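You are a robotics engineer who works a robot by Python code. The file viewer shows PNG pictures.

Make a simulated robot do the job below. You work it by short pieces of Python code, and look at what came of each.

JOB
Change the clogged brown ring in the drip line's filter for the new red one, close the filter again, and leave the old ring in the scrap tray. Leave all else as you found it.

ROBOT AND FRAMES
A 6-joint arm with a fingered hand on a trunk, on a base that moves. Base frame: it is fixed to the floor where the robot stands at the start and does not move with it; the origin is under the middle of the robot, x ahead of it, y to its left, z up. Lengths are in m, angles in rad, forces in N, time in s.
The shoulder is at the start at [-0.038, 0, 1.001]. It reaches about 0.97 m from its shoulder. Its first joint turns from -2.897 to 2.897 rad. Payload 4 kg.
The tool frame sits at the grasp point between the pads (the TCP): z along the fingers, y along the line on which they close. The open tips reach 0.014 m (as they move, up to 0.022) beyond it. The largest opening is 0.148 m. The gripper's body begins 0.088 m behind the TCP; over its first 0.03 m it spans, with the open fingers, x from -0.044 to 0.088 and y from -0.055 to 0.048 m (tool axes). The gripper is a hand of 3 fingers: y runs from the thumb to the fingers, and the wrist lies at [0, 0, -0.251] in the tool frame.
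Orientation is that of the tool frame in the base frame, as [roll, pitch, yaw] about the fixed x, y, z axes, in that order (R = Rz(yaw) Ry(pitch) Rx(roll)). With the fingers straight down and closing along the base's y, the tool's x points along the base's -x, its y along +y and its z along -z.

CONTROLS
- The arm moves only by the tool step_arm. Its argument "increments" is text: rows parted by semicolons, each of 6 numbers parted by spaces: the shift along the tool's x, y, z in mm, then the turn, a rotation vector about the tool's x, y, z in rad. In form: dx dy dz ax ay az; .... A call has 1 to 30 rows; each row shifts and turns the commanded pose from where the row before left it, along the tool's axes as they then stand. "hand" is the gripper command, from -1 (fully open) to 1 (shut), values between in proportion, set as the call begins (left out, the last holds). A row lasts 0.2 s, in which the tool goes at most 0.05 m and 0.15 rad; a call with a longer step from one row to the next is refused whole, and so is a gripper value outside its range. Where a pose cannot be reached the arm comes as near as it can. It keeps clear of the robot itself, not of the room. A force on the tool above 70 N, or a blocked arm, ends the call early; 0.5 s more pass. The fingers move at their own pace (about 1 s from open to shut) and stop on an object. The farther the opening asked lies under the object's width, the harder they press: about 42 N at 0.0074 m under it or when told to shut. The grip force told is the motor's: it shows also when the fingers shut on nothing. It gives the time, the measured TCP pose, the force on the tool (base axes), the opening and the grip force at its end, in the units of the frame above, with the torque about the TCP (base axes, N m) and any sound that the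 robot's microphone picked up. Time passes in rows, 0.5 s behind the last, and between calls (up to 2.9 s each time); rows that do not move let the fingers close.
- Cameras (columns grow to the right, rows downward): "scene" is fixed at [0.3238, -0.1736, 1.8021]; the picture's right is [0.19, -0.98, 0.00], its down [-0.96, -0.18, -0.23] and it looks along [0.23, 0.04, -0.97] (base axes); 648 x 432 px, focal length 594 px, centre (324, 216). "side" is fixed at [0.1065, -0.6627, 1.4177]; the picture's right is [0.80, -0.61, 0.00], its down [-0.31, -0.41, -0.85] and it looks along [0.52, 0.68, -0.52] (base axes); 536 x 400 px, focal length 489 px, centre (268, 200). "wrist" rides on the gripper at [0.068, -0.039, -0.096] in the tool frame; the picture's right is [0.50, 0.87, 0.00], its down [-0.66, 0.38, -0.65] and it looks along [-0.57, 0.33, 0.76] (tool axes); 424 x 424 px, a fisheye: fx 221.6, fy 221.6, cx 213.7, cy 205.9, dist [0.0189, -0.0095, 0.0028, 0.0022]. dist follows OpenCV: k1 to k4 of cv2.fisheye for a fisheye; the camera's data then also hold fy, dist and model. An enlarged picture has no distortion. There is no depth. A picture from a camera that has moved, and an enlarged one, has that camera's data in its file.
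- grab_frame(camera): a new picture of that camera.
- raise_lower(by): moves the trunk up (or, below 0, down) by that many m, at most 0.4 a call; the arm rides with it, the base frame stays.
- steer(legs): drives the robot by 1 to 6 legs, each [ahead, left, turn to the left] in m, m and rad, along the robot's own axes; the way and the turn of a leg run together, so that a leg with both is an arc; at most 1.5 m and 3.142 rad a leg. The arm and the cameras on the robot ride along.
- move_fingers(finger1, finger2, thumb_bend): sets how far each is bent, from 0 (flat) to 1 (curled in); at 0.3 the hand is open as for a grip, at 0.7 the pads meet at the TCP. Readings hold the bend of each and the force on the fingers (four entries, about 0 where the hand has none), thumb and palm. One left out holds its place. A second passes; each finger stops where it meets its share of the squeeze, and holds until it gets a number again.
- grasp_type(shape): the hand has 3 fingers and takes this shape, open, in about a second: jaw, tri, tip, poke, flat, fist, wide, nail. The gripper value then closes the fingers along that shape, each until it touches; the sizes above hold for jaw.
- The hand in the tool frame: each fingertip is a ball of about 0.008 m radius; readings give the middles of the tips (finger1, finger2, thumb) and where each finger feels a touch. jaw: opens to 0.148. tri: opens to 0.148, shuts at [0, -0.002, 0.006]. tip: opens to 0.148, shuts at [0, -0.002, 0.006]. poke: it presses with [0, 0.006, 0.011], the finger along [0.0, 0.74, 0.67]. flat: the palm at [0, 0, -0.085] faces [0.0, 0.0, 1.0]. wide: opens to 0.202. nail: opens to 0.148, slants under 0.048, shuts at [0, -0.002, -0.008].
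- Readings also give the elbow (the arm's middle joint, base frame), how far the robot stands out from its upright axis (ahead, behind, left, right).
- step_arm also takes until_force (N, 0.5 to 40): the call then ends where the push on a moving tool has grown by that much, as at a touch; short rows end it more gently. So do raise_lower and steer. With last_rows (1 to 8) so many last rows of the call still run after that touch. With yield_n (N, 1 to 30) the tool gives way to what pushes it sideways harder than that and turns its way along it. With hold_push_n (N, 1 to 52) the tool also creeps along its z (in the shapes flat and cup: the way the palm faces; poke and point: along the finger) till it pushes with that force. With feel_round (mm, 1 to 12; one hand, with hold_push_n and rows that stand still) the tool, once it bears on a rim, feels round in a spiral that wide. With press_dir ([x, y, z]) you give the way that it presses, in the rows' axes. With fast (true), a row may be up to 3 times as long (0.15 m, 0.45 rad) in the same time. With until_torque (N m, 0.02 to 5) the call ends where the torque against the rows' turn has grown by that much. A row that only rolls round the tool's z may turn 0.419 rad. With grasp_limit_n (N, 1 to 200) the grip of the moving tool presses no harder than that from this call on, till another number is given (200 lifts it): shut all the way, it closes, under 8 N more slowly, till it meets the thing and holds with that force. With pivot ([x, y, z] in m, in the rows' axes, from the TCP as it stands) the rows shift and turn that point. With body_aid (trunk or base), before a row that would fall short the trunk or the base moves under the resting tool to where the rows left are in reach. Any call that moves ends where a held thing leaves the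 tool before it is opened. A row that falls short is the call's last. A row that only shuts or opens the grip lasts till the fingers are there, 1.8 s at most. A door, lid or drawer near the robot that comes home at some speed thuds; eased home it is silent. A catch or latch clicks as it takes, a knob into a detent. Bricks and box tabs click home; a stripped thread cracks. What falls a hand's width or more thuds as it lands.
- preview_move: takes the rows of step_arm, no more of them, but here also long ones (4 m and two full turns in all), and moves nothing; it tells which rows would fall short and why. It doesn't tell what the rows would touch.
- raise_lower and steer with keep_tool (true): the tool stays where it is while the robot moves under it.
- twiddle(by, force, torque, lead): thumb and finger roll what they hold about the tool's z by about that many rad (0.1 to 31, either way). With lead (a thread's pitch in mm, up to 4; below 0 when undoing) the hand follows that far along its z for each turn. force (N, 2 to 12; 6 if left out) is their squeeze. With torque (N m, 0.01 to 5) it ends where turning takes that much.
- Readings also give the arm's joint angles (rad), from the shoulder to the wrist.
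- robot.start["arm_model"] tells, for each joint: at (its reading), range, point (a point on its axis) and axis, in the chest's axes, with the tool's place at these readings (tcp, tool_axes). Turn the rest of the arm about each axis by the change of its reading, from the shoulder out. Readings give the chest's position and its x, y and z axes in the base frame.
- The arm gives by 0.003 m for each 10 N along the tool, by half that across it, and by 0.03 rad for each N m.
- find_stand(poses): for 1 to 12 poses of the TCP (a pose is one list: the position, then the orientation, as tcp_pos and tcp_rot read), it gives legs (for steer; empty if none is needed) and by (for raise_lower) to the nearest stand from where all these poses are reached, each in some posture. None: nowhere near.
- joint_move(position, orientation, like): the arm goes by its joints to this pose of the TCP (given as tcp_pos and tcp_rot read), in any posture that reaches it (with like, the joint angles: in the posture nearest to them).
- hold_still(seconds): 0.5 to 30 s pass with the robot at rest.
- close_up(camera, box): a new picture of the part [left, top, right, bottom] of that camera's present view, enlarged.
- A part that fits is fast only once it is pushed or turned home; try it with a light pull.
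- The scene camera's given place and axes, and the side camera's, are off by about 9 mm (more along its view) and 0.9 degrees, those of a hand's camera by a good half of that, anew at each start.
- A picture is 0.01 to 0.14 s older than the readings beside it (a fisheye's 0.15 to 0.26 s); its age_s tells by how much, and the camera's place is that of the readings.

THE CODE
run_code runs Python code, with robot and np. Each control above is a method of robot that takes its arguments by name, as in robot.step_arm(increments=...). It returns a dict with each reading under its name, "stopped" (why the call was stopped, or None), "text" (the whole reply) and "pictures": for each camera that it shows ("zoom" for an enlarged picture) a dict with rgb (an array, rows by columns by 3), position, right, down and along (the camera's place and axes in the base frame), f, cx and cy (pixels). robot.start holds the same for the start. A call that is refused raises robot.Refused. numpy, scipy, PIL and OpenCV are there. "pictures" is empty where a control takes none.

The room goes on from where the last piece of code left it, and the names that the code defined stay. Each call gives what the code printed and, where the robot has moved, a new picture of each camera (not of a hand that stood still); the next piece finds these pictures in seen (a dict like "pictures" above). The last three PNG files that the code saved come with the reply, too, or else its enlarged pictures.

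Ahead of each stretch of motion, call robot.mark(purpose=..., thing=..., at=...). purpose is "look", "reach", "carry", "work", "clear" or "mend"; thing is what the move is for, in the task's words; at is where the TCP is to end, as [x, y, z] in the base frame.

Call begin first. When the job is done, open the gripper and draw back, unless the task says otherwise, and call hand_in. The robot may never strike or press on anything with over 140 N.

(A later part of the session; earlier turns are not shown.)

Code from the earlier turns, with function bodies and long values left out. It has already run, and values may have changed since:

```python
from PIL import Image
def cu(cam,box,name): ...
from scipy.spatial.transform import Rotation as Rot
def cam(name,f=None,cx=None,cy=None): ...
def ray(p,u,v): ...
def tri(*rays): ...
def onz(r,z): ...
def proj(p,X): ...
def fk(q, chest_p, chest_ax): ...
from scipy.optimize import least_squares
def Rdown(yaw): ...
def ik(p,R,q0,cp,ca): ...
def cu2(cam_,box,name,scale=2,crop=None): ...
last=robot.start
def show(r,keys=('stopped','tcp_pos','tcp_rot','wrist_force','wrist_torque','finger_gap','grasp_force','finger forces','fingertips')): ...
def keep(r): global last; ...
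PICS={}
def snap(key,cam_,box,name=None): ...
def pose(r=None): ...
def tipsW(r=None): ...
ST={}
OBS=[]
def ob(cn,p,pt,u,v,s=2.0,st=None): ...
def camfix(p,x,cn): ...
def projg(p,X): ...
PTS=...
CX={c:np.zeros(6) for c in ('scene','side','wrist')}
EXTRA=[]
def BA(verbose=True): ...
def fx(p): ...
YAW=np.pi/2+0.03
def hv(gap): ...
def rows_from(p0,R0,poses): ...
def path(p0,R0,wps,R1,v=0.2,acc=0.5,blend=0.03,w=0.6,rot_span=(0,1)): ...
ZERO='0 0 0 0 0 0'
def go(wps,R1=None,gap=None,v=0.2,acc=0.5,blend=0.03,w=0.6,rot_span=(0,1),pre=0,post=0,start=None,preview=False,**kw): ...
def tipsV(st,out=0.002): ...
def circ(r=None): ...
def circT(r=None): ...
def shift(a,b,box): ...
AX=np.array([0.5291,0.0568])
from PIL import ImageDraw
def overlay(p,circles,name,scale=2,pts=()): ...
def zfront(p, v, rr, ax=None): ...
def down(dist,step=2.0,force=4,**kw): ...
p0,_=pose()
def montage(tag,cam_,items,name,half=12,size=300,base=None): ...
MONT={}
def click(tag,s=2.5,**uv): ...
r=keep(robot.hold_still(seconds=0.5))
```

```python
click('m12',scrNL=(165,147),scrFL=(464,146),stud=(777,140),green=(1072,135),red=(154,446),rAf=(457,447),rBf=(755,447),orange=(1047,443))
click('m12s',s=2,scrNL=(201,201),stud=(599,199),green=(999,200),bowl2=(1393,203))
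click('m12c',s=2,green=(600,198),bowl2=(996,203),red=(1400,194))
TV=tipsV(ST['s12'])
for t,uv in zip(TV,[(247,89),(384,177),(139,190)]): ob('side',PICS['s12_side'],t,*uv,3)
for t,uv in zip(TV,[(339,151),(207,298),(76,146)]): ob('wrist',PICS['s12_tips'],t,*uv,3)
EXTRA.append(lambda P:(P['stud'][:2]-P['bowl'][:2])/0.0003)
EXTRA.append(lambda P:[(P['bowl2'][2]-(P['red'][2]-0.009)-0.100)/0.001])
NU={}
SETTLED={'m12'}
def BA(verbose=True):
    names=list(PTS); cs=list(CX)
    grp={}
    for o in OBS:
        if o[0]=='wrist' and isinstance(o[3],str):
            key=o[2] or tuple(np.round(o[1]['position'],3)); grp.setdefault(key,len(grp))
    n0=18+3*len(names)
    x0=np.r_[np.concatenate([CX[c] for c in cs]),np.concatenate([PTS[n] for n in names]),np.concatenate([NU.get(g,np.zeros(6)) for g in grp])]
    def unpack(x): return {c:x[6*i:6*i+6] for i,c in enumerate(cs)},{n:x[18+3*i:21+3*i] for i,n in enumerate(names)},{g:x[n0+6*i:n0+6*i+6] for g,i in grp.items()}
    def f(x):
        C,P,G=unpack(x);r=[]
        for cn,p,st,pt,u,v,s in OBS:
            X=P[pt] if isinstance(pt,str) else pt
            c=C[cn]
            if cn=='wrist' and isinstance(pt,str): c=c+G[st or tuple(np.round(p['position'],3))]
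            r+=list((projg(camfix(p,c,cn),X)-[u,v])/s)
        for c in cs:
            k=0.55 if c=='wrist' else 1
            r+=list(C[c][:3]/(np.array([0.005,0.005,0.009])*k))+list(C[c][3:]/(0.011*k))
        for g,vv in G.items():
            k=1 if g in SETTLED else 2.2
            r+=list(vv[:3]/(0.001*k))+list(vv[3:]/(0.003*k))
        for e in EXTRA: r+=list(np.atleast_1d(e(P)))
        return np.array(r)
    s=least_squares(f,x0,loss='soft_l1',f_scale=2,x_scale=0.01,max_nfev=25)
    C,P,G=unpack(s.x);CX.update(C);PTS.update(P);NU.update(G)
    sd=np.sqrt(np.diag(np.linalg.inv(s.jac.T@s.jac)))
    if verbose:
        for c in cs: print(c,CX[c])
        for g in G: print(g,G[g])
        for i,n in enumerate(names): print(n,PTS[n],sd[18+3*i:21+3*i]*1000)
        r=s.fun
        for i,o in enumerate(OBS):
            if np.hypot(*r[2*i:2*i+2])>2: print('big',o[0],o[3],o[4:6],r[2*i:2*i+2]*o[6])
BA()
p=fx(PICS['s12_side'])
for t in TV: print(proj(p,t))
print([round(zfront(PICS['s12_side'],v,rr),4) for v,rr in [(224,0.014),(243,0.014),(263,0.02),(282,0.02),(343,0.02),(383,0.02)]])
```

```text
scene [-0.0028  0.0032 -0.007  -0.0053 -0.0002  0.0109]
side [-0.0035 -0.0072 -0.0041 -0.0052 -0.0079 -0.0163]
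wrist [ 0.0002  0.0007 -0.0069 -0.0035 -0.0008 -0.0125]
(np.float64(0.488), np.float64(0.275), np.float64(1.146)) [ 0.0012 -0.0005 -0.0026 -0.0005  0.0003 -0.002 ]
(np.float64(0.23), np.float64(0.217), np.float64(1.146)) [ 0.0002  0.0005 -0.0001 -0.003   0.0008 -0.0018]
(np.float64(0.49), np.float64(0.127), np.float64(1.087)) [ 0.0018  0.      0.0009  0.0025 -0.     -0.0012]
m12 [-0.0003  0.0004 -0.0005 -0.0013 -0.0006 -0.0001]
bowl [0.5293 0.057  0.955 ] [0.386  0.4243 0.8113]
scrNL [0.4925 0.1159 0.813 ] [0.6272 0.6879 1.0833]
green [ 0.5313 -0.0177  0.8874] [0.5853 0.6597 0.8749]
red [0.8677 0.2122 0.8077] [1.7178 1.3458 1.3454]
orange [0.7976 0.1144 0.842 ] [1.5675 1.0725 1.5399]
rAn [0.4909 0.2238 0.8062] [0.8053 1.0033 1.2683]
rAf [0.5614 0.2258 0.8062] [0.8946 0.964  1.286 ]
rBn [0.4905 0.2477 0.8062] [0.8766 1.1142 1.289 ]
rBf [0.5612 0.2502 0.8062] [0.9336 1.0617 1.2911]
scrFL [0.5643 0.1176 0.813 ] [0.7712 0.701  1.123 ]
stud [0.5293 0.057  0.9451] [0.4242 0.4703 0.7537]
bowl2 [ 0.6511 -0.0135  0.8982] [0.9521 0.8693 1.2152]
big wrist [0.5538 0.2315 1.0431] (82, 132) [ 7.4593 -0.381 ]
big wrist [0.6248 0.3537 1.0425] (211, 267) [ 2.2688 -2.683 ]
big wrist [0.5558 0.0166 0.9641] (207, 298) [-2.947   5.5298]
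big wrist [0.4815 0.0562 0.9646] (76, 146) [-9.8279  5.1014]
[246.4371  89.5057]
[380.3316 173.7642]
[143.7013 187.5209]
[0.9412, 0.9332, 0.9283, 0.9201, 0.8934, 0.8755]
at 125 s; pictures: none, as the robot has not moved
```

```python
AX=np.array([0.5292,0.0567])
def roll_rows(ang,dz_mm=0.0,maxstep=0.40,dxy=(0,0)):
    n=int(np.ceil(abs(ang)/maxstep))+1
    w=np.ones(n);w[0]=w[-1]=0.5;w/=w.sum()
    return [f'0 0 {dz_mm*k:.4f} 0 0 {ang*k:.5f}' for k in w]
p0,R0=pose();R0=Rot.from_euler('xyz',[-3.1413,0.004,1.603]).as_matrix()
robot.mark(purpose='reach',thing="the filter's brass nut",at=[*AX,0.945])
ps=path(p0,R0,[[*AX,0.945]],Rdown(YAW-2.78),v=0.1,w=1.7)
rows=rows_from(p0,R0,ps)+[ZERO]*2
r=keep(robot.step_arm(increments='; '.join(rows),hand=hv(0.040),fast=True));print(len(rows),r['text'])
snap('s13_side','side',[195,160,255,205],'a.png');
snap('s13_w','wrist',[140,110,280,260],'b.png');
```

```text
12 time_s: 127.5
tcp_pos: [0.5267, 0.0558, 0.9466]
tcp_rot: [-3.14, -0.002, -1.184]
wrist_force: [0.4, -1.1, -0.2]
mean force: [-0.21, -0.15, -0.36]
wrist_torque: [0.0, 0.0, 0.02]
finger_gap: 0.041
grasp_force: 0.1
shape: tip
bend: [0.6, 0.59, 0.59]
finger forces: [0.0, 0.0, 0.0, 0.0, 0.0, 0.0]
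fingertips: [[0.0236, 0.014, 0.0057], [-0.0239, 0.0142, 0.0059], [0.0001, -0.0284, 0.0055]]
joint angles: [0.002, -0.271, 0.0, 2.299, 0.0, 0.915, 2.749]
elbow: [0.2277, 0.0588, 1.3786]
joints allow a turn about the tool's z of: [0.175, -5.76]
trunk travel left (down, up): [-0.15, 0.167]
robot x, y, heading: [0.2561, 0.0596, -0.003]
stands out: [0.359, 0.316, 0.354, 0.26]
chest position: [0.1892, 0.0577, 1.0071]
chest axes: [[0.9806, -0.0031, -0.196], [0.0032, 1.0, 0.0], [0.196, -0.0006, 0.9806]]
s13_side a.png {'f': 4347.3, 'cx': 650.2, 'cy': 355.6}
s13_w b.png {'f': 575.1, 'cx': 223.1, 'cy': 275.3}
at 128 s; pictures: scene, wrist, side, a.png, b.png
```

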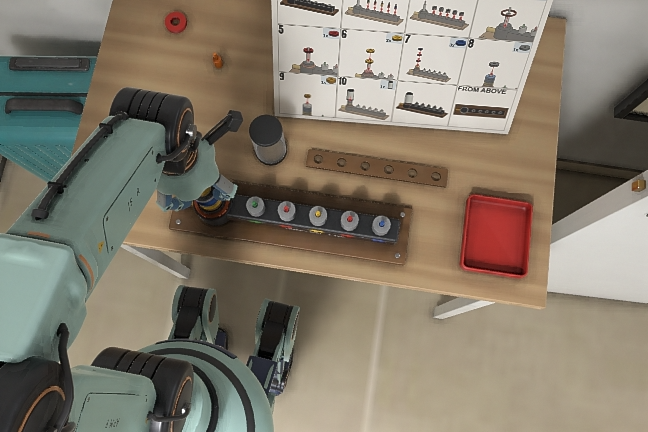

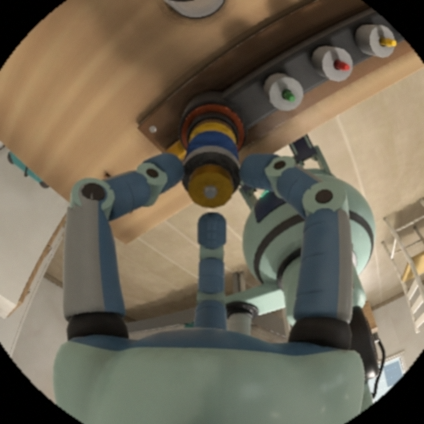

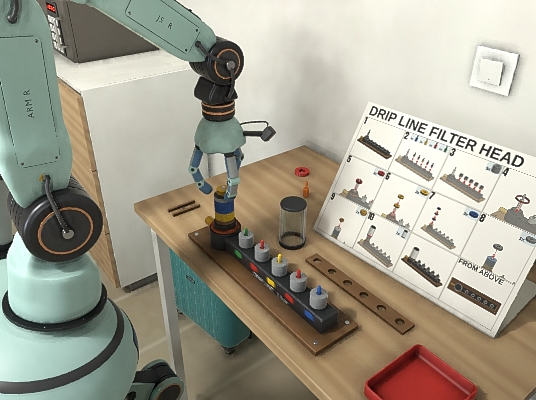

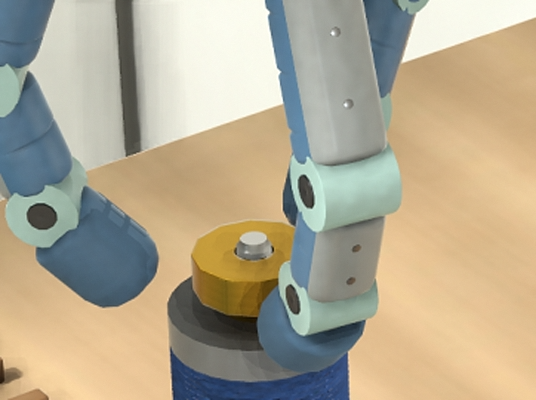

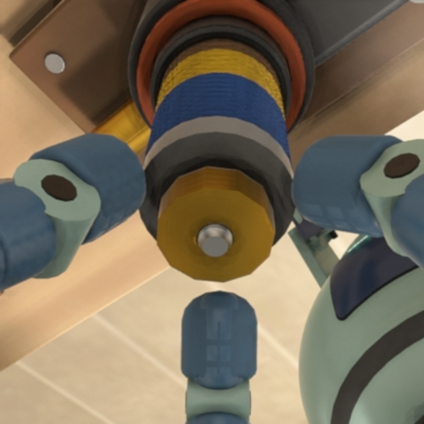

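```python
def overlay_tips(p,name,circles=(),scale=2,rad=0.008,st=None):
    overlay(p,circles,name,scale)
    q=fx(p);im=Image.open(name);d=ImageDraw.Draw(im)
    for t in tipsW(st):
        u,v=projg(q,t)*scale;dep=(t-q['position'])@q['along'];rr=rad/dep*q['f']*scale
        d.ellipse([u-rr,v-rr,u+rr,v+rr],outline=(255,0,255));d.line([u-3,v,u+3,v],fill=(255,0,255));d.line([u,v-3,u,v+3],fill=(255,0,255))
    im.save(name)
overlay_tips(PICS['s13_side'],'a.png',[(*AX,0.9412,0.014),(*AX,0.9283,0.02)])
overlay_tips(PICS['s13_w'],'b.png',[(*AX,0.9412,0.014),(*AX,0.9283,0.02)])
```

```text
at 128 s; pictures: a.png, b.png
```

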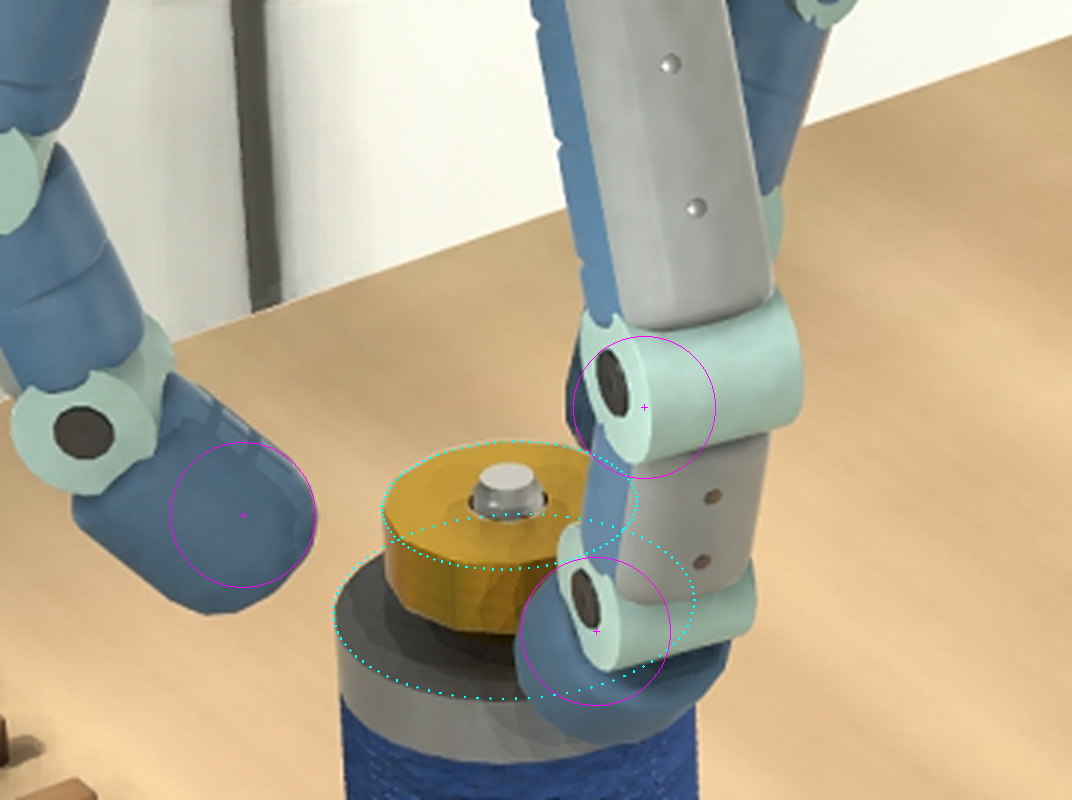

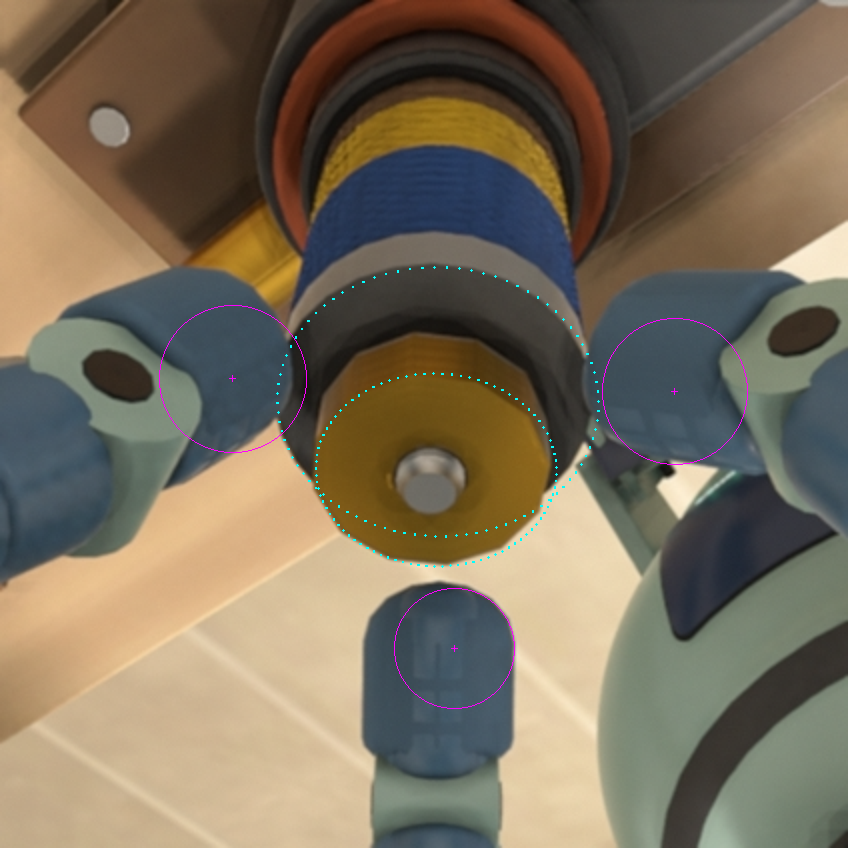

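```python
def nudge(d,post=0,n=1,**kw):
    p0,R0=pose(); t=R0.T@np.array(d,float)/n
    r=keep(robot.step_arm(increments='; '.join([f'{t[0]:.3f} {t[1]:.3f} {t[2]:.3f} 0 0 0']*n+[ZERO]*post),**kw));show(r);return r
def rows(L,**kw):
    r=keep(robot.step_arm(increments='; '.join(L),**kw));show(r)
    ex=[l for l in r['text'].split('\n') if 'sound' in l or 'heard' in l or 'click' in l or 'thud' in l or 'short' in l]
    if ex: print(ex)
    return r
robot.mark(purpose='work',thing="the filter's brass nut",at=[*AX,0.945])
nudge([1.75,0,-1.8])
r=rows([ZERO]*3,hand=hv(0.020),grasp_limit_n=20);print(r.get('touch'),circ(),circT())
snap('s14_side','side',[195,160,255,205],'a.png');
snap('s14_w','wrist',[140,110,280,260],'b.png');
```

```text
stopped: None | tcp_pos: [0.5303, 0.0567, 0.9446] | tcp_rot: [-3.138, -0.001, -1.179] | wrist_force: [0.0, 0.0, -0.4] | wrist_torque: [0.01, -0.01, 0.06] | finger_gap: 0.041 | grasp_force: 0.0 | finger forces: [0.0, 0.0, 0.0, 0.0, 0.1, 0.0] | fingertips: [[0.0236, 0.014, 0.0057], [-0.0239, 0.0142, 0.0059], [0.0001, -0.0284, 0.0055]]
stopped: None | tcp_pos: [0.5299, 0.0565, 0.9441] | tcp_rot: [-3.137, -0.001, -1.179] | wrist_force: [0.4, -0.7, -0.1] | wrist_torque: [0.0, -0.05, 0.0] | finger_gap: 0.0242 | grasp_force: 13.5 | finger forces: [11.1, 10.7, 0.0, 0.0, 12.2, 0.0] | fingertips: [[0.0158, 0.0097, 0.0052], [-0.0168, 0.0101, 0.0052], [-0.0002, -0.0177, 0.0053]]
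[[0.0125, 0.0068, 0.0048], [-0.0127, 0.0057, 0.0053], [0.0003, -0.0122, 0.0056]] (array([0.5288, 0.0567, 0.9389]), np.float64(0.01861569123285551)) [-0.0006  0.0009  0.0052]
s14_side a.png {'f': 4347.3, 'cx': 650.2, 'cy': 355.6}
s14_w b.png {'f': 575.1, 'cx': 223.1, 'cy': 275.3}
at 129 s; pictures: scene, wrist, side, a.png, b.png
```

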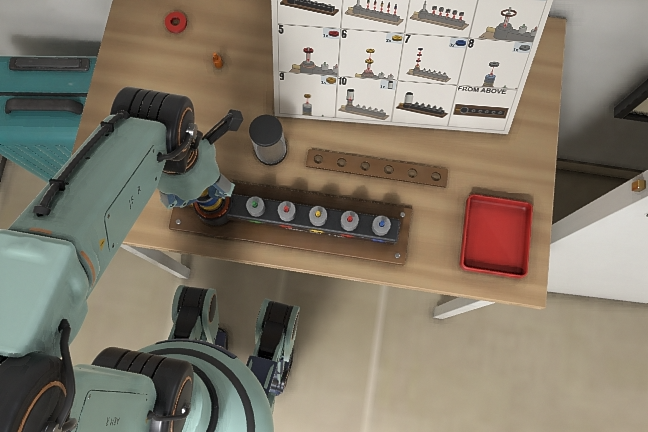

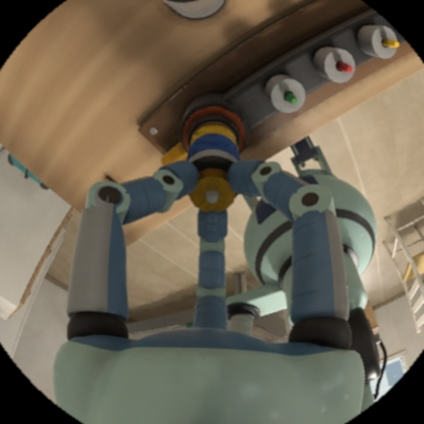

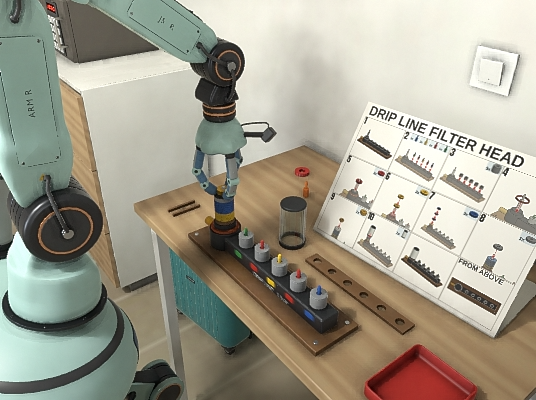

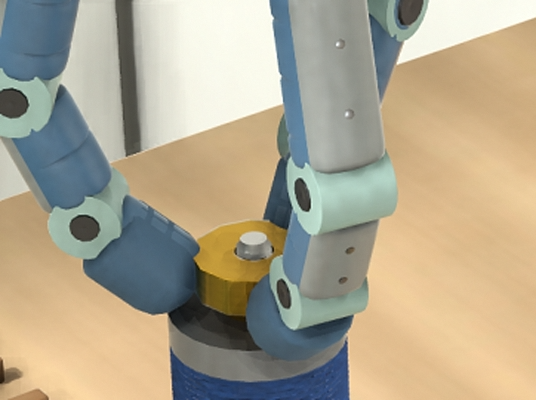

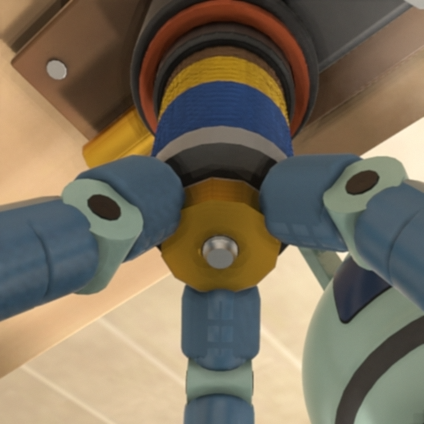

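```python
NUT0=last
L=['0 0 -0.02 0 0 -0.08','0 0 -0.03 0 0 -0.14']+roll_rows(-5.38,-1.3)
r=rows(L+[ZERO],fast=True,until_torque=0.8);print(r['joint angles'],r.get('mean force'),circ(),circT())
snap('s15_side','side',[195,160,255,205],'a.png');
snap('s15_w','wrist',[140,110,280,260],'b.png');
```

```text
stopped: None | tcp_pos: [0.5292, 0.0567, 0.9442] | tcp_rot: [3.14, 0.0, -1.865] | wrist_force: [0.0, 1.6, -2.8] | wrist_torque: [-0.01, -0.02, -0.05] | finger_gap: 0.0243 | grasp_force: 19.4 | finger forces: [16.2, 14.7, 0.0, 0.1, 18.9, 0.0] | fingertips: [[0.0152, 0.0098, 0.0047], [-0.0163, 0.009, 0.0051], [-0.0002, -0.0177, 0.0053]]
[0.002, -0.262, 0.0, 2.293, 0.0, 0.916, -2.852] None (array([0.5289, 0.0571, 0.9392]), np.float64(0.01813061652446646)) [-0.0003  0.0004  0.005 ]
s15_side a.png {'f': 4347.3, 'cx': 650.2, 'cy': 355.6}
s15_w b.png {'f': 575.1, 'cx': 223.1, 'cy': 275.3}
at 133 s; pictures: scene, wrist, side, a.png, b.png
```

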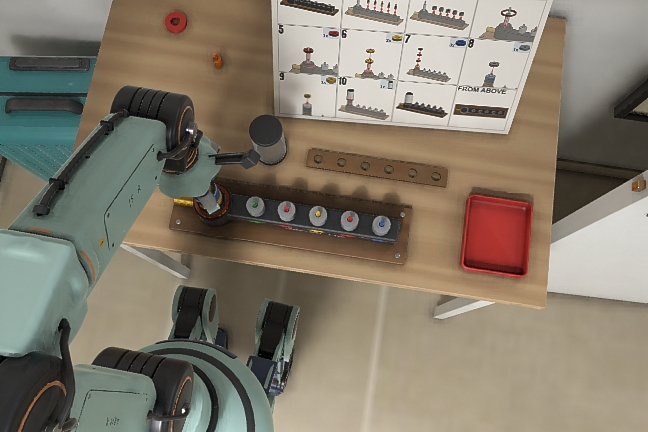

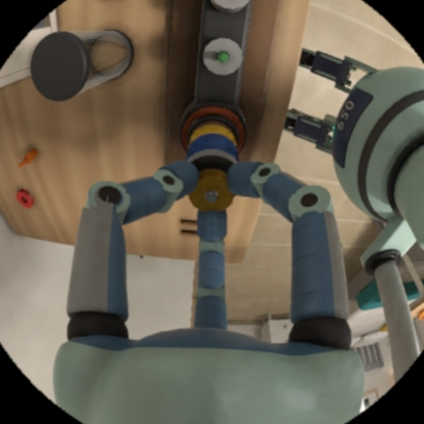

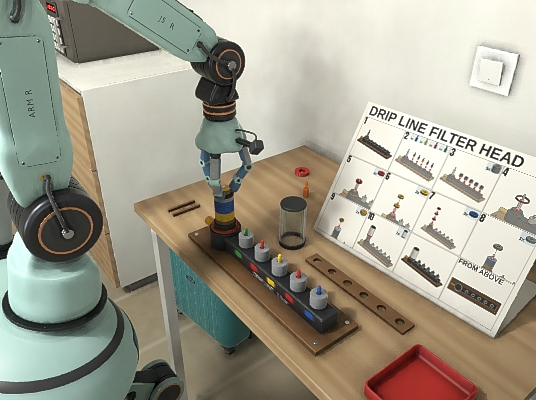

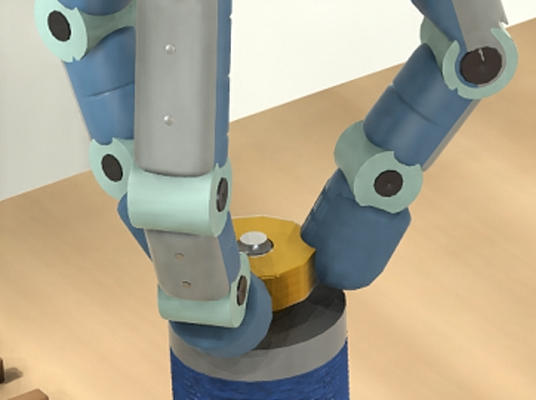

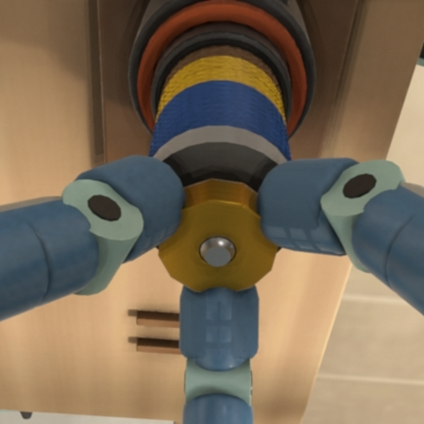

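```python
def brief(r):
    print('  t',r['time_s'],'tcp',r['tcp_pos'],'F',r.get('mean force') or r['wrist_force'],'Tz',r['wrist_torque'][2],'ff',[r['finger forces'][i] for i in (0,1,4)],'c',circT(r)[:2]*1000,'q7',r['joint angles'][6],r['stopped'] or '')
def stroke(ang,dz,open_gap,shut_gap,limit,still=0,torque=0.6,back=None):
    back=-ang if back is None else back
    r=keep(robot.step_arm(increments='; '.join([ZERO]+roll_rows(back,0,0.415)),hand=hv(open_gap)))
    assert not r['stopped'],r['text']
    r=keep(robot.step_arm(increments='; '.join([ZERO]*2+roll_rows(ang,dz,0.415)+[ZERO]*still),hand=hv(shut_gap),grasp_limit_n=limit,fast=True,until_torque=torque))
    brief(r);return r
NS=1
for i in range(5):
    r=stroke(-5.7,-1.14,0.037,0.021,12,still=2 if i==4 else 0,back=5.7 if i else 5.7);NS+=1
    if r['stopped']: break
snap('s16_side','side',[195,160,255,205],'a.png');
snap('s16_w','wrist',[140,110,280,260],'b.png');
```

```text
t 142.1 tcp [0.5287, 0.0567, 0.947] F [2.0, 1.9, -0.6] Tz -0.02 ff [10.4, 8.6, 11.1] c [ 0.5689 -0.3143] q7 -2.854 
  t 151.1 tcp [0.529, 0.0556, 0.948] F [2.2, 0.1, -0.4] Tz -0.03 ff [9.7, 9.6, 9.3] c [-0.9616 -0.9203] q7 -2.866 
  t 160.1 tcp [0.5282, 0.0569, 0.9496] F [-2.3, -0.5, -0.5] Tz -0.05 ff [10.8, 8.5, 8.8] c [ 0.545  -0.9772] q7 -2.864 
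  t 168.8 tcp [0.5287, 0.056, 0.9516] F [-0.2, 1.3, 0.7] Tz -0.04 ff [9.3, 9.5, 11.2] c [-0.1521  0.0176] q7 -2.861 
  t 177.5 tcp [0.5295, 0.0572, 0.9523] F [0.78, 0.08, -0.3] Tz 0.06 ff [12.2, 8.4, 10.5] c [0.5042 0.7681] q7 -2.855 
s16_side a.png {'f': 4347.3, 'cx': 650.2, 'cy': 355.6}
s16_w b.png {'f': 575.1, 'cx': 223.1, 'cy': 275.3}
at 178 s; pictures: scene, wrist, side, a.png, b.png
```

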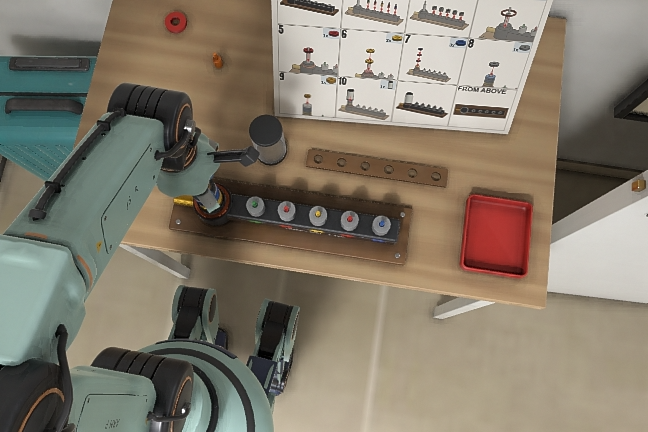

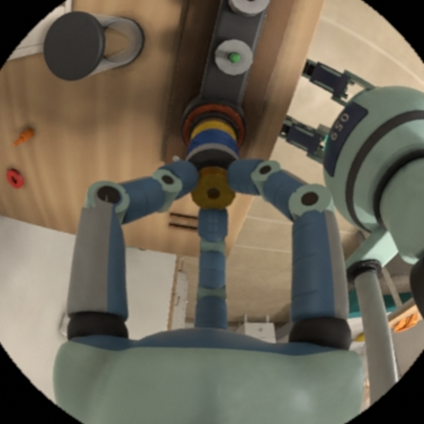

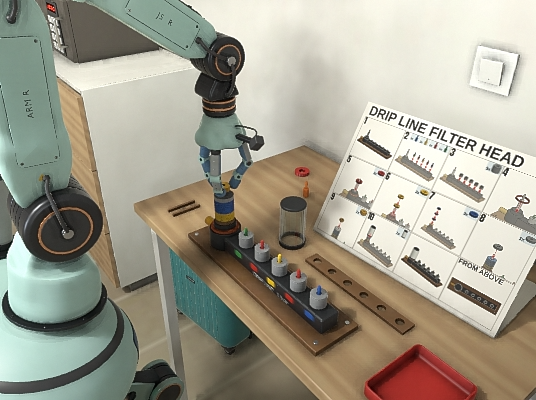

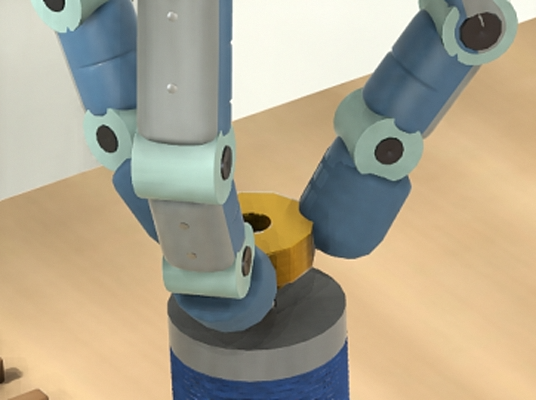

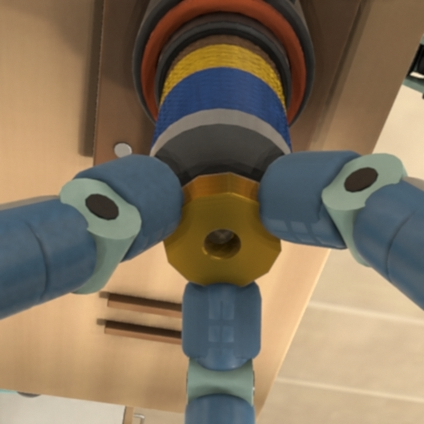

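```python
def stroke(ang,dz,open_gap,shut_gap,limit,still=0,torque=0.6,back=None,dzb=0.0):
    back=-ang if back is None else back
    r=keep(robot.step_arm(increments='; '.join([ZERO]+roll_rows(back,dzb,0.415)),hand=hv(open_gap),fast=True))
    assert not r['stopped'],r['text']
    r=keep(robot.step_arm(increments='; '.join([ZERO]*2+roll_rows(ang,dz,0.415)+[ZERO]*still),hand=hv(shut_gap),grasp_limit_n=limit,fast=True,until_torque=torque))
    brief(r);return r
for i in range(3):
    r=stroke(-5.7,-1.14-1.6,0.037,0.021,12,still=3,dzb=2.0 if i==0 else 1.6);NS+=1
    if r['stopped'] or r['mean force'][2]>-1.8: break
print(NS)
snap('s17_side','side',[195,160,255,205],'a.png');
snap('s17_w','wrist',[140,110,280,260],'b.png');
```

```text
t 186.6 tcp [0.5291, 0.0563, 0.9531] F [0.16, -0.38, -0.33] Tz -0.03 ff [9.3, 10.9, 9.5] c [-0.     -0.1135] q7 -2.857 
7
s17_side a.png {'f': 4347.3, 'cx': 650.2, 'cy': 355.6}
s17_w b.png {'f': 575.1, 'cx': 223.1, 'cy': 275.3}
at 187 s; pictures: scene, wrist, side, a.png, b.png
```

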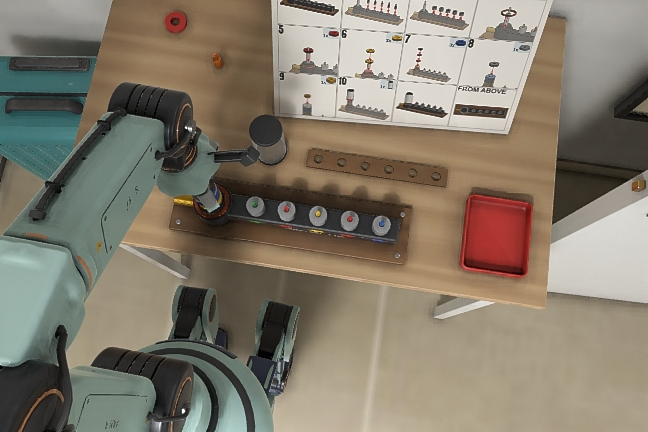

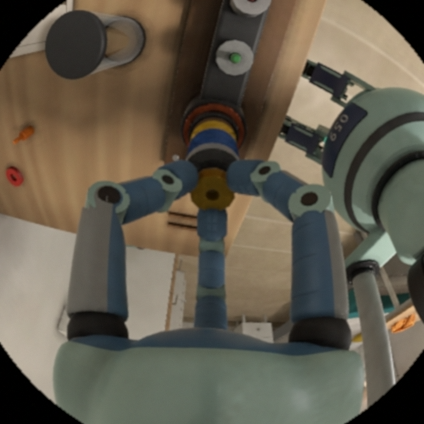

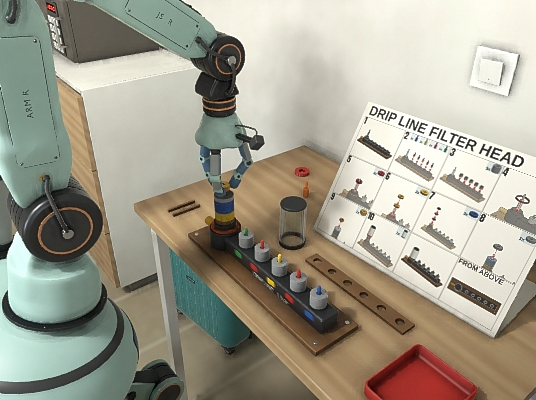

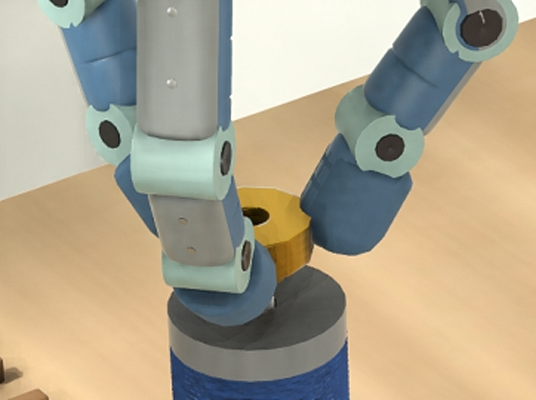

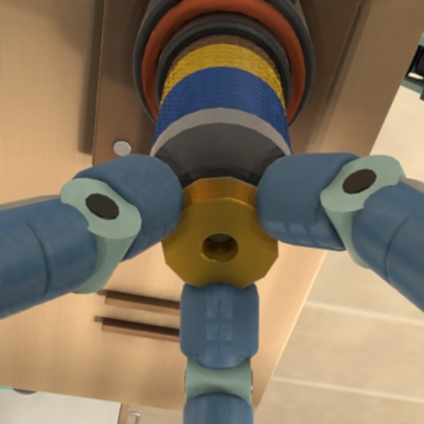

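```python
for i in range(3):
    r=stroke(-5.7,-1.2,0.037,0.021,12,still=0,dzb=0.8 if i==0 else 0);NS+=1
    if r['stopped']: break
def pull(mm=6,force=4):
    r=keep(robot.step_arm(increments='; '.join([f'0 0 -1.5 0 0 0']*int(mm/1.5)),until_force=force));brief(r);return r
r=pull()
print(NS)
snap('s18_side','side',[195,160,255,205],'a.png');
snap('s18_w','wrist',[140,110,280,260],'b.png');
```

```text
t 195.3 tcp [0.5275, 0.0558, 0.9531] F [-1.0, 0.6, -0.4] Tz 0.01 ff [9.4, 8.4, 10.4] c [ 0.179 -0.425] q7 -2.866 
  t 204.1 tcp [0.5291, 0.0576, 0.9551] F [1.8, 0.7, 1.4] Tz 0.02 ff [10.2, 8.9, 9.4] c [ 0.05   -0.1134] q7 -2.859 
  t 212.9 tcp [0.5293, 0.0549, 0.9584] F [-1.5, 2.2, 3.4] Tz -0.02 ff [7.5, 9.3, 6.8] c [1.052  0.2987] q7 -2.868 
  t 214.2 tcp [0.5278, 0.0563, 0.9619] F [0.1, -0.1, -0.5] Tz 0.01 ff [4.6, 5.0, 3.4] c [-0.1519  0.7296] q7 -2.859 
10
s18_side a.png {'f': 4347.3, 'cx': 650.2, 'cy': 355.6}
s18_w b.png {'f': 575.1, 'cx': 223.1, 'cy': 275.3}
at 214 s; pictures: scene, wrist, side, a.png, b.png
```

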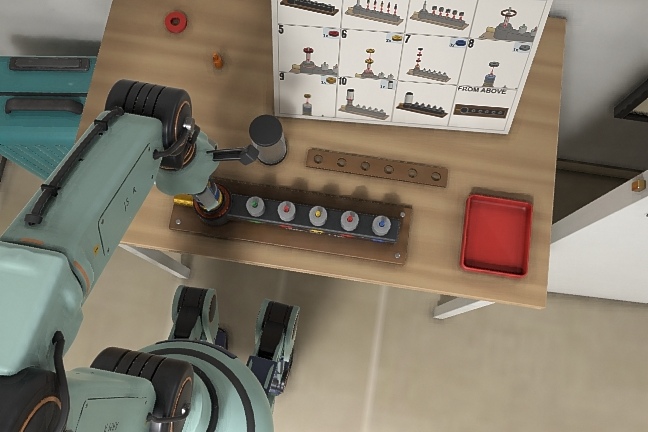

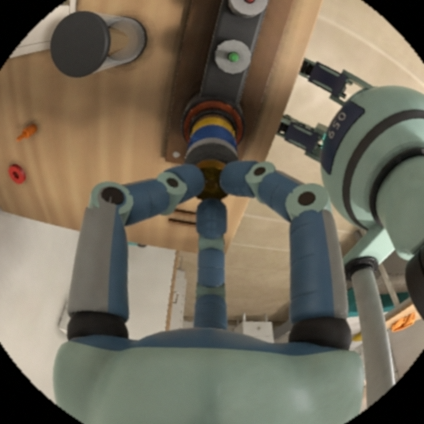

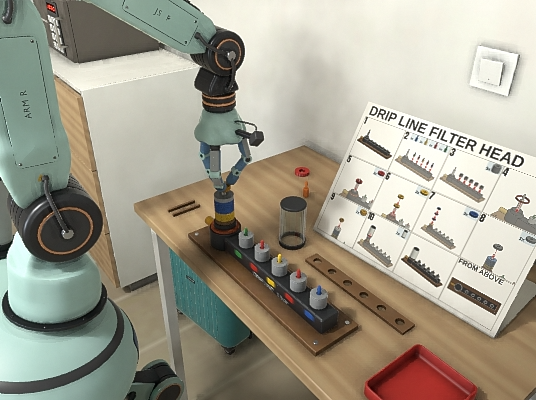

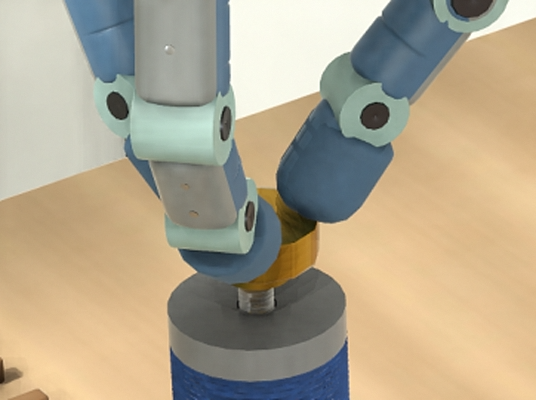

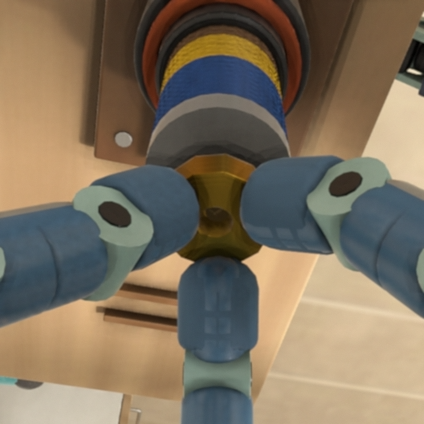

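```python
robot.mark(purpose='mend',thing="the filter's brass nut",at=[*AX,0.951])
p0,R0=pose()
ps=path(p0,R0,[[*AX,0.9508]],Rdown(YAW),v=0.1,w=1.5)
r=rows([ZERO]+rows_from(p0,R0,ps)+[ZERO]*2,hand=hv(0.038),fast=True)
snap('s19_side','side',[195,160,255,205],'a.png');
snap('s19_w','wrist',[140,110,280,260],'b.png');
overlay_tips(PICS['s19_side'],'a.png',[(*AX,0.9495,0.014),(*AX,0.9415,0.014)])
```

```text
stopped: None | tcp_pos: [0.5298, 0.0559, 0.9499] | tcp_rot: [3.138, 0.008, 1.601] | wrist_force: [1.1, -0.8, -0.1] | wrist_torque: [0.02, 0.04, -0.03] | finger_gap: 0.0377 | grasp_force: 0.0 | finger forces: [0.0, 0.0, 0.0, 0.0, 0.0, 0.0] | fingertips: [[0.0225, 0.0128, 0.0058], [-0.0238, 0.0138, 0.006], [0.0002, -0.027, 0.0067]]
s19_side a.png {'f': 4347.3, 'cx': 650.2, 'cy': 355.6}
s19_w b.png {'f': 575.1, 'cx': 223.1, 'cy': 275.3}
at 218 s; pictures: scene, wrist, side, b.png, a.png
```

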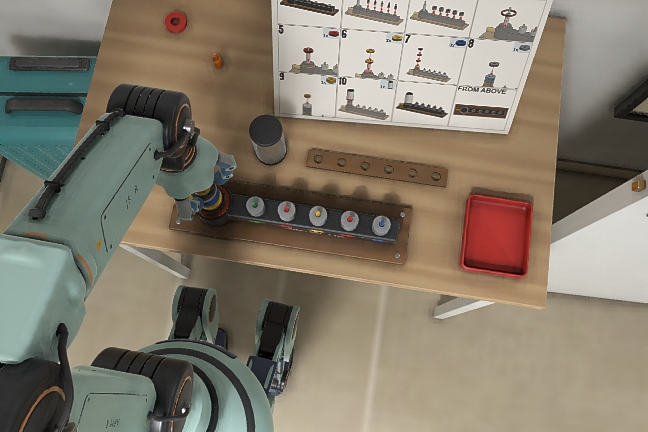

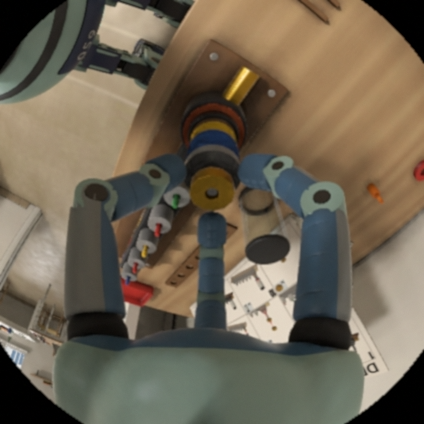

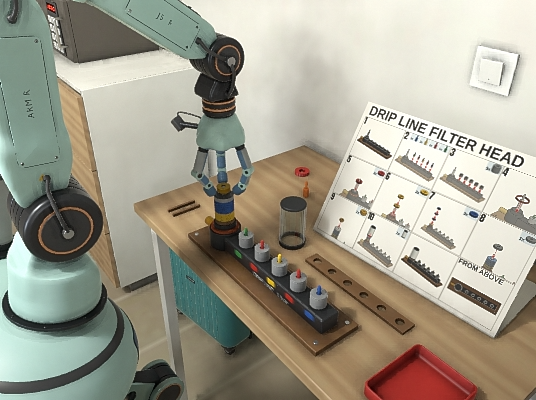

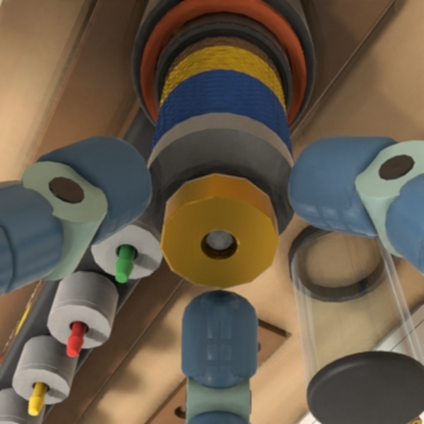

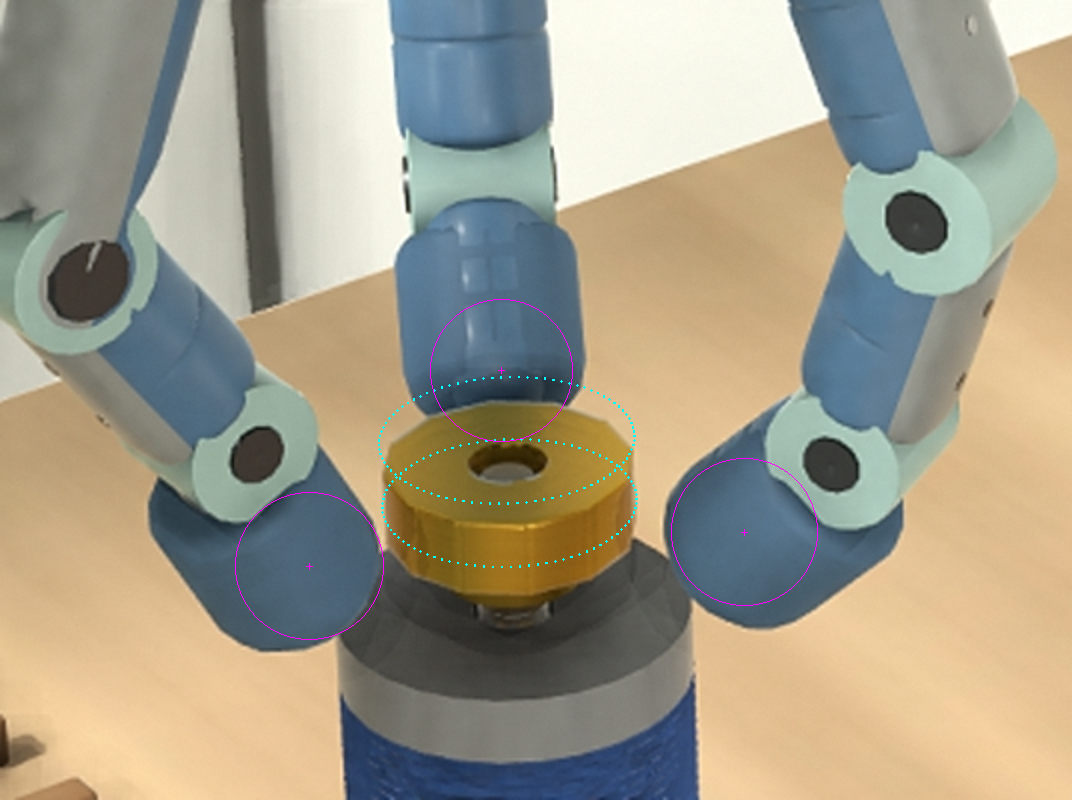

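```python
robot.mark(purpose='carry',thing="the filter's brass nut",at=[0.645,0.125,0.815])
r=rows([ZERO]*3,hand=hv(0.0215),grasp_limit_n=10);print(circ(),circT(),r.get('touch'))
NUT_GRIP=last
snap('s20_side','side',[195,160,255,205],'a.png');
snap('s20_w','wrist',[140,110,280,260],'b.png');
r=keep(robot.step_arm(increments='; '.join(['0 0 -3 0 0 0']*2+['0 0 -5 0 0 0']*3),until_force=5));brief(r)
snap('s21_side','side',[195,150,255,195],'c.png');
```

```text
stopped: None | tcp_pos: [0.5296, 0.0559, 0.9498] | tcp_rot: [3.139, 0.008, 1.606] | wrist_force: [0.1, -0.2, 0.2] | wrist_torque: [-0.01, 0.0, 0.01] | finger_gap: 0.0254 | grasp_force: 9.3 | finger forces: [6.3, 5.5, 0.0, 0.0, 6.4, 0.1] | fingertips: [[0.0152, 0.0097, 0.0052], [-0.0165, 0.0086, 0.0057], [0.0001, -0.0188, 0.0053]]
(array([0.5293, 0.0555, 0.9444]), np.float64(0.018479057239196416)) [-0.0003 -0.0003  0.0054] [[0.0109, 0.0058, 0.0044], [-0.0118, 0.0083, 0.0047], [0.0016, -0.0133, 0.0049]]
s20_side a.png {'f': 4347.3, 'cx': 650.2, 'cy': 355.6}
s20_w b.png {'f': 575.1, 'cx': 223.1, 'cy': 275.3}
  t 220.8 tcp [0.5307, 0.056, 0.9724] F [0.4, -0.8, -0.2] Tz 0.0 ff [8.1, 6.7, 7.3] c [-0.3212 -0.3267] q7 -0.026 
s21_side c.png {'f': 4347.3, 'cx': 650.2, 'cy': 444.4}
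at 221 s; pictures: scene, wrist, side, a.png, b.png, c.png
```

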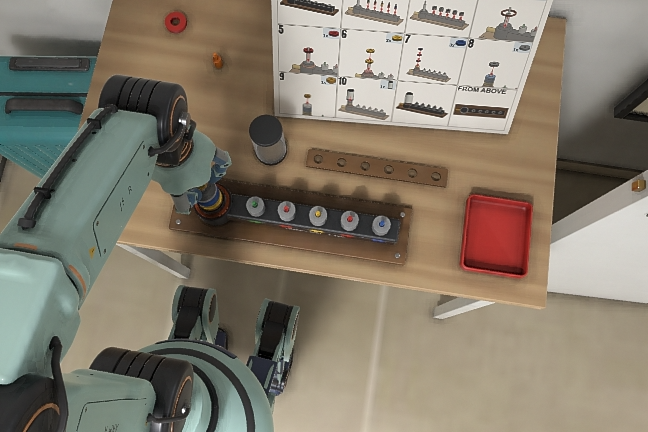

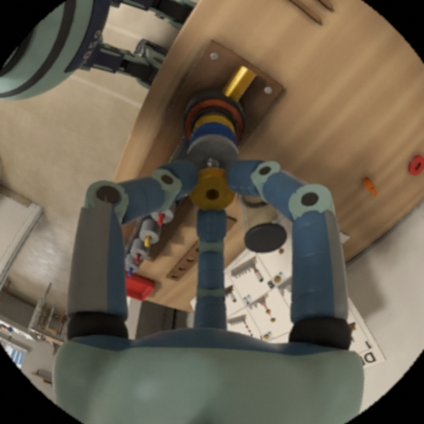

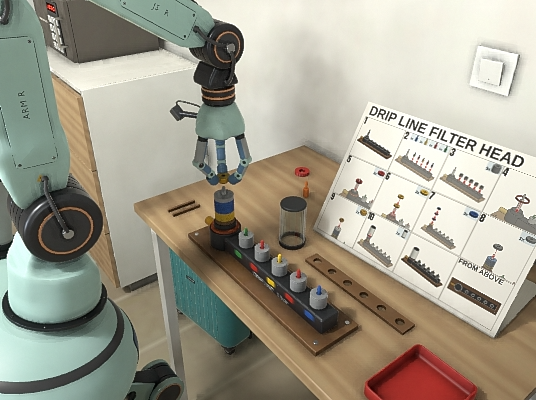

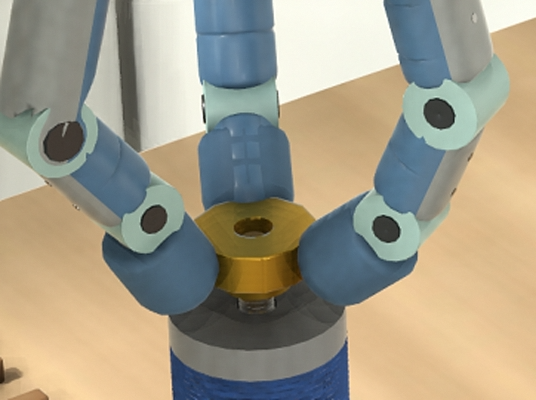

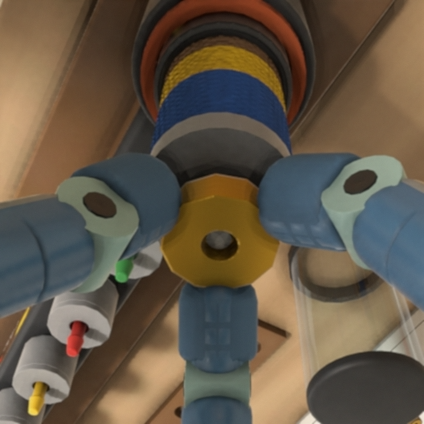

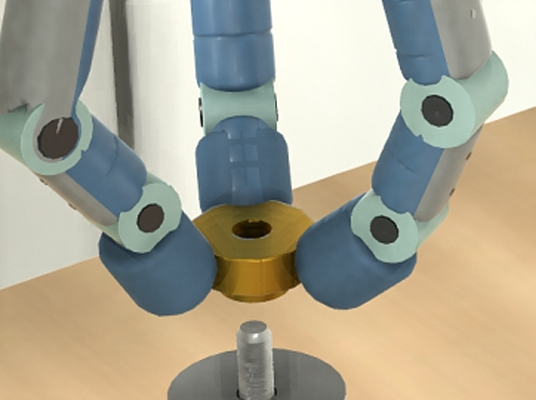

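```python
NUTSPOT=np.array([0.645,0.125])
p0,R0=pose();R0=Rot.from_euler('xyz',[3.140,0.005,1.603]).as_matrix()
r=go([[*NUTSPOT,0.978],[*NUTSPOT,0.824]],v=0.16,acc=0.35,blend=0.06,start=(p0,R0))
r=down(0.016,2,3)
NUT_DOWN=last
print(circ(),r.get('touch'))
snap('s22_side','side',[240,175,300,220],'a.png');
snap('s22_w','wrist',[140,110,280,260],'b.png');
```

```text
11 rows stopped: None | tcp_pos: [0.6449, 0.1256, 0.823] | tcp_rot: [3.137, -0.001, 1.602] | wrist_force: [0.1, 0.0, -0.3] | wrist_torque: [-0.01, 0.01, -0.03] | finger_gap: 0.0255 | grasp_force: 10.0 | finger forces: [9.0, 7.0, 0.0, 0.0, 7.8, 0.0] | fingertips: [[0.0152, 0.0097, 0.0052], [-0.0165, 0.0086, 0.0057], [0.0001, -0.0188, 0.0053]]
stopped: stopped in row 7: the force on the tool changed by as much as was asked; the commanded pose now lies on the row's line, as far along as the tool got | tcp_pos: [0.6445, 0.1252, 0.8163] | tcp_rot: [3.135, 0.001, 1.602] | wrist_force: [-0.8, 0.0, 1.6] | wrist_torque: [0.03, 0.05, -0.01] | finger_gap: 0.0255 | grasp_force: 10.6 | finger forces: [8.9, 6.8, 0.0, 0.0, 7.9, 0.1] | fingertips: [[0.0173, 0.0094, 0.0051], [-0.0156, 0.0105, 0.0041], [0.0001, -0.0188, 0.0053]]
(array([0.6448, 0.1257, 0.8115]), np.float64(0.019087693985483736)) [[0.0116, 0.0061, 0.005], [-0.0117, 0.0076, 0.005], [0.0007, -0.0133, 0.0055]]
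s22_side a.png {'f': 4347.3, 'cx': 250.2, 'cy': 222.2}
s22_w b.png {'f': 575.1, 'cx': 223.1, 'cy': 275.3}
at 225 s; pictures: scene, wrist, side, a.png, b.png
```

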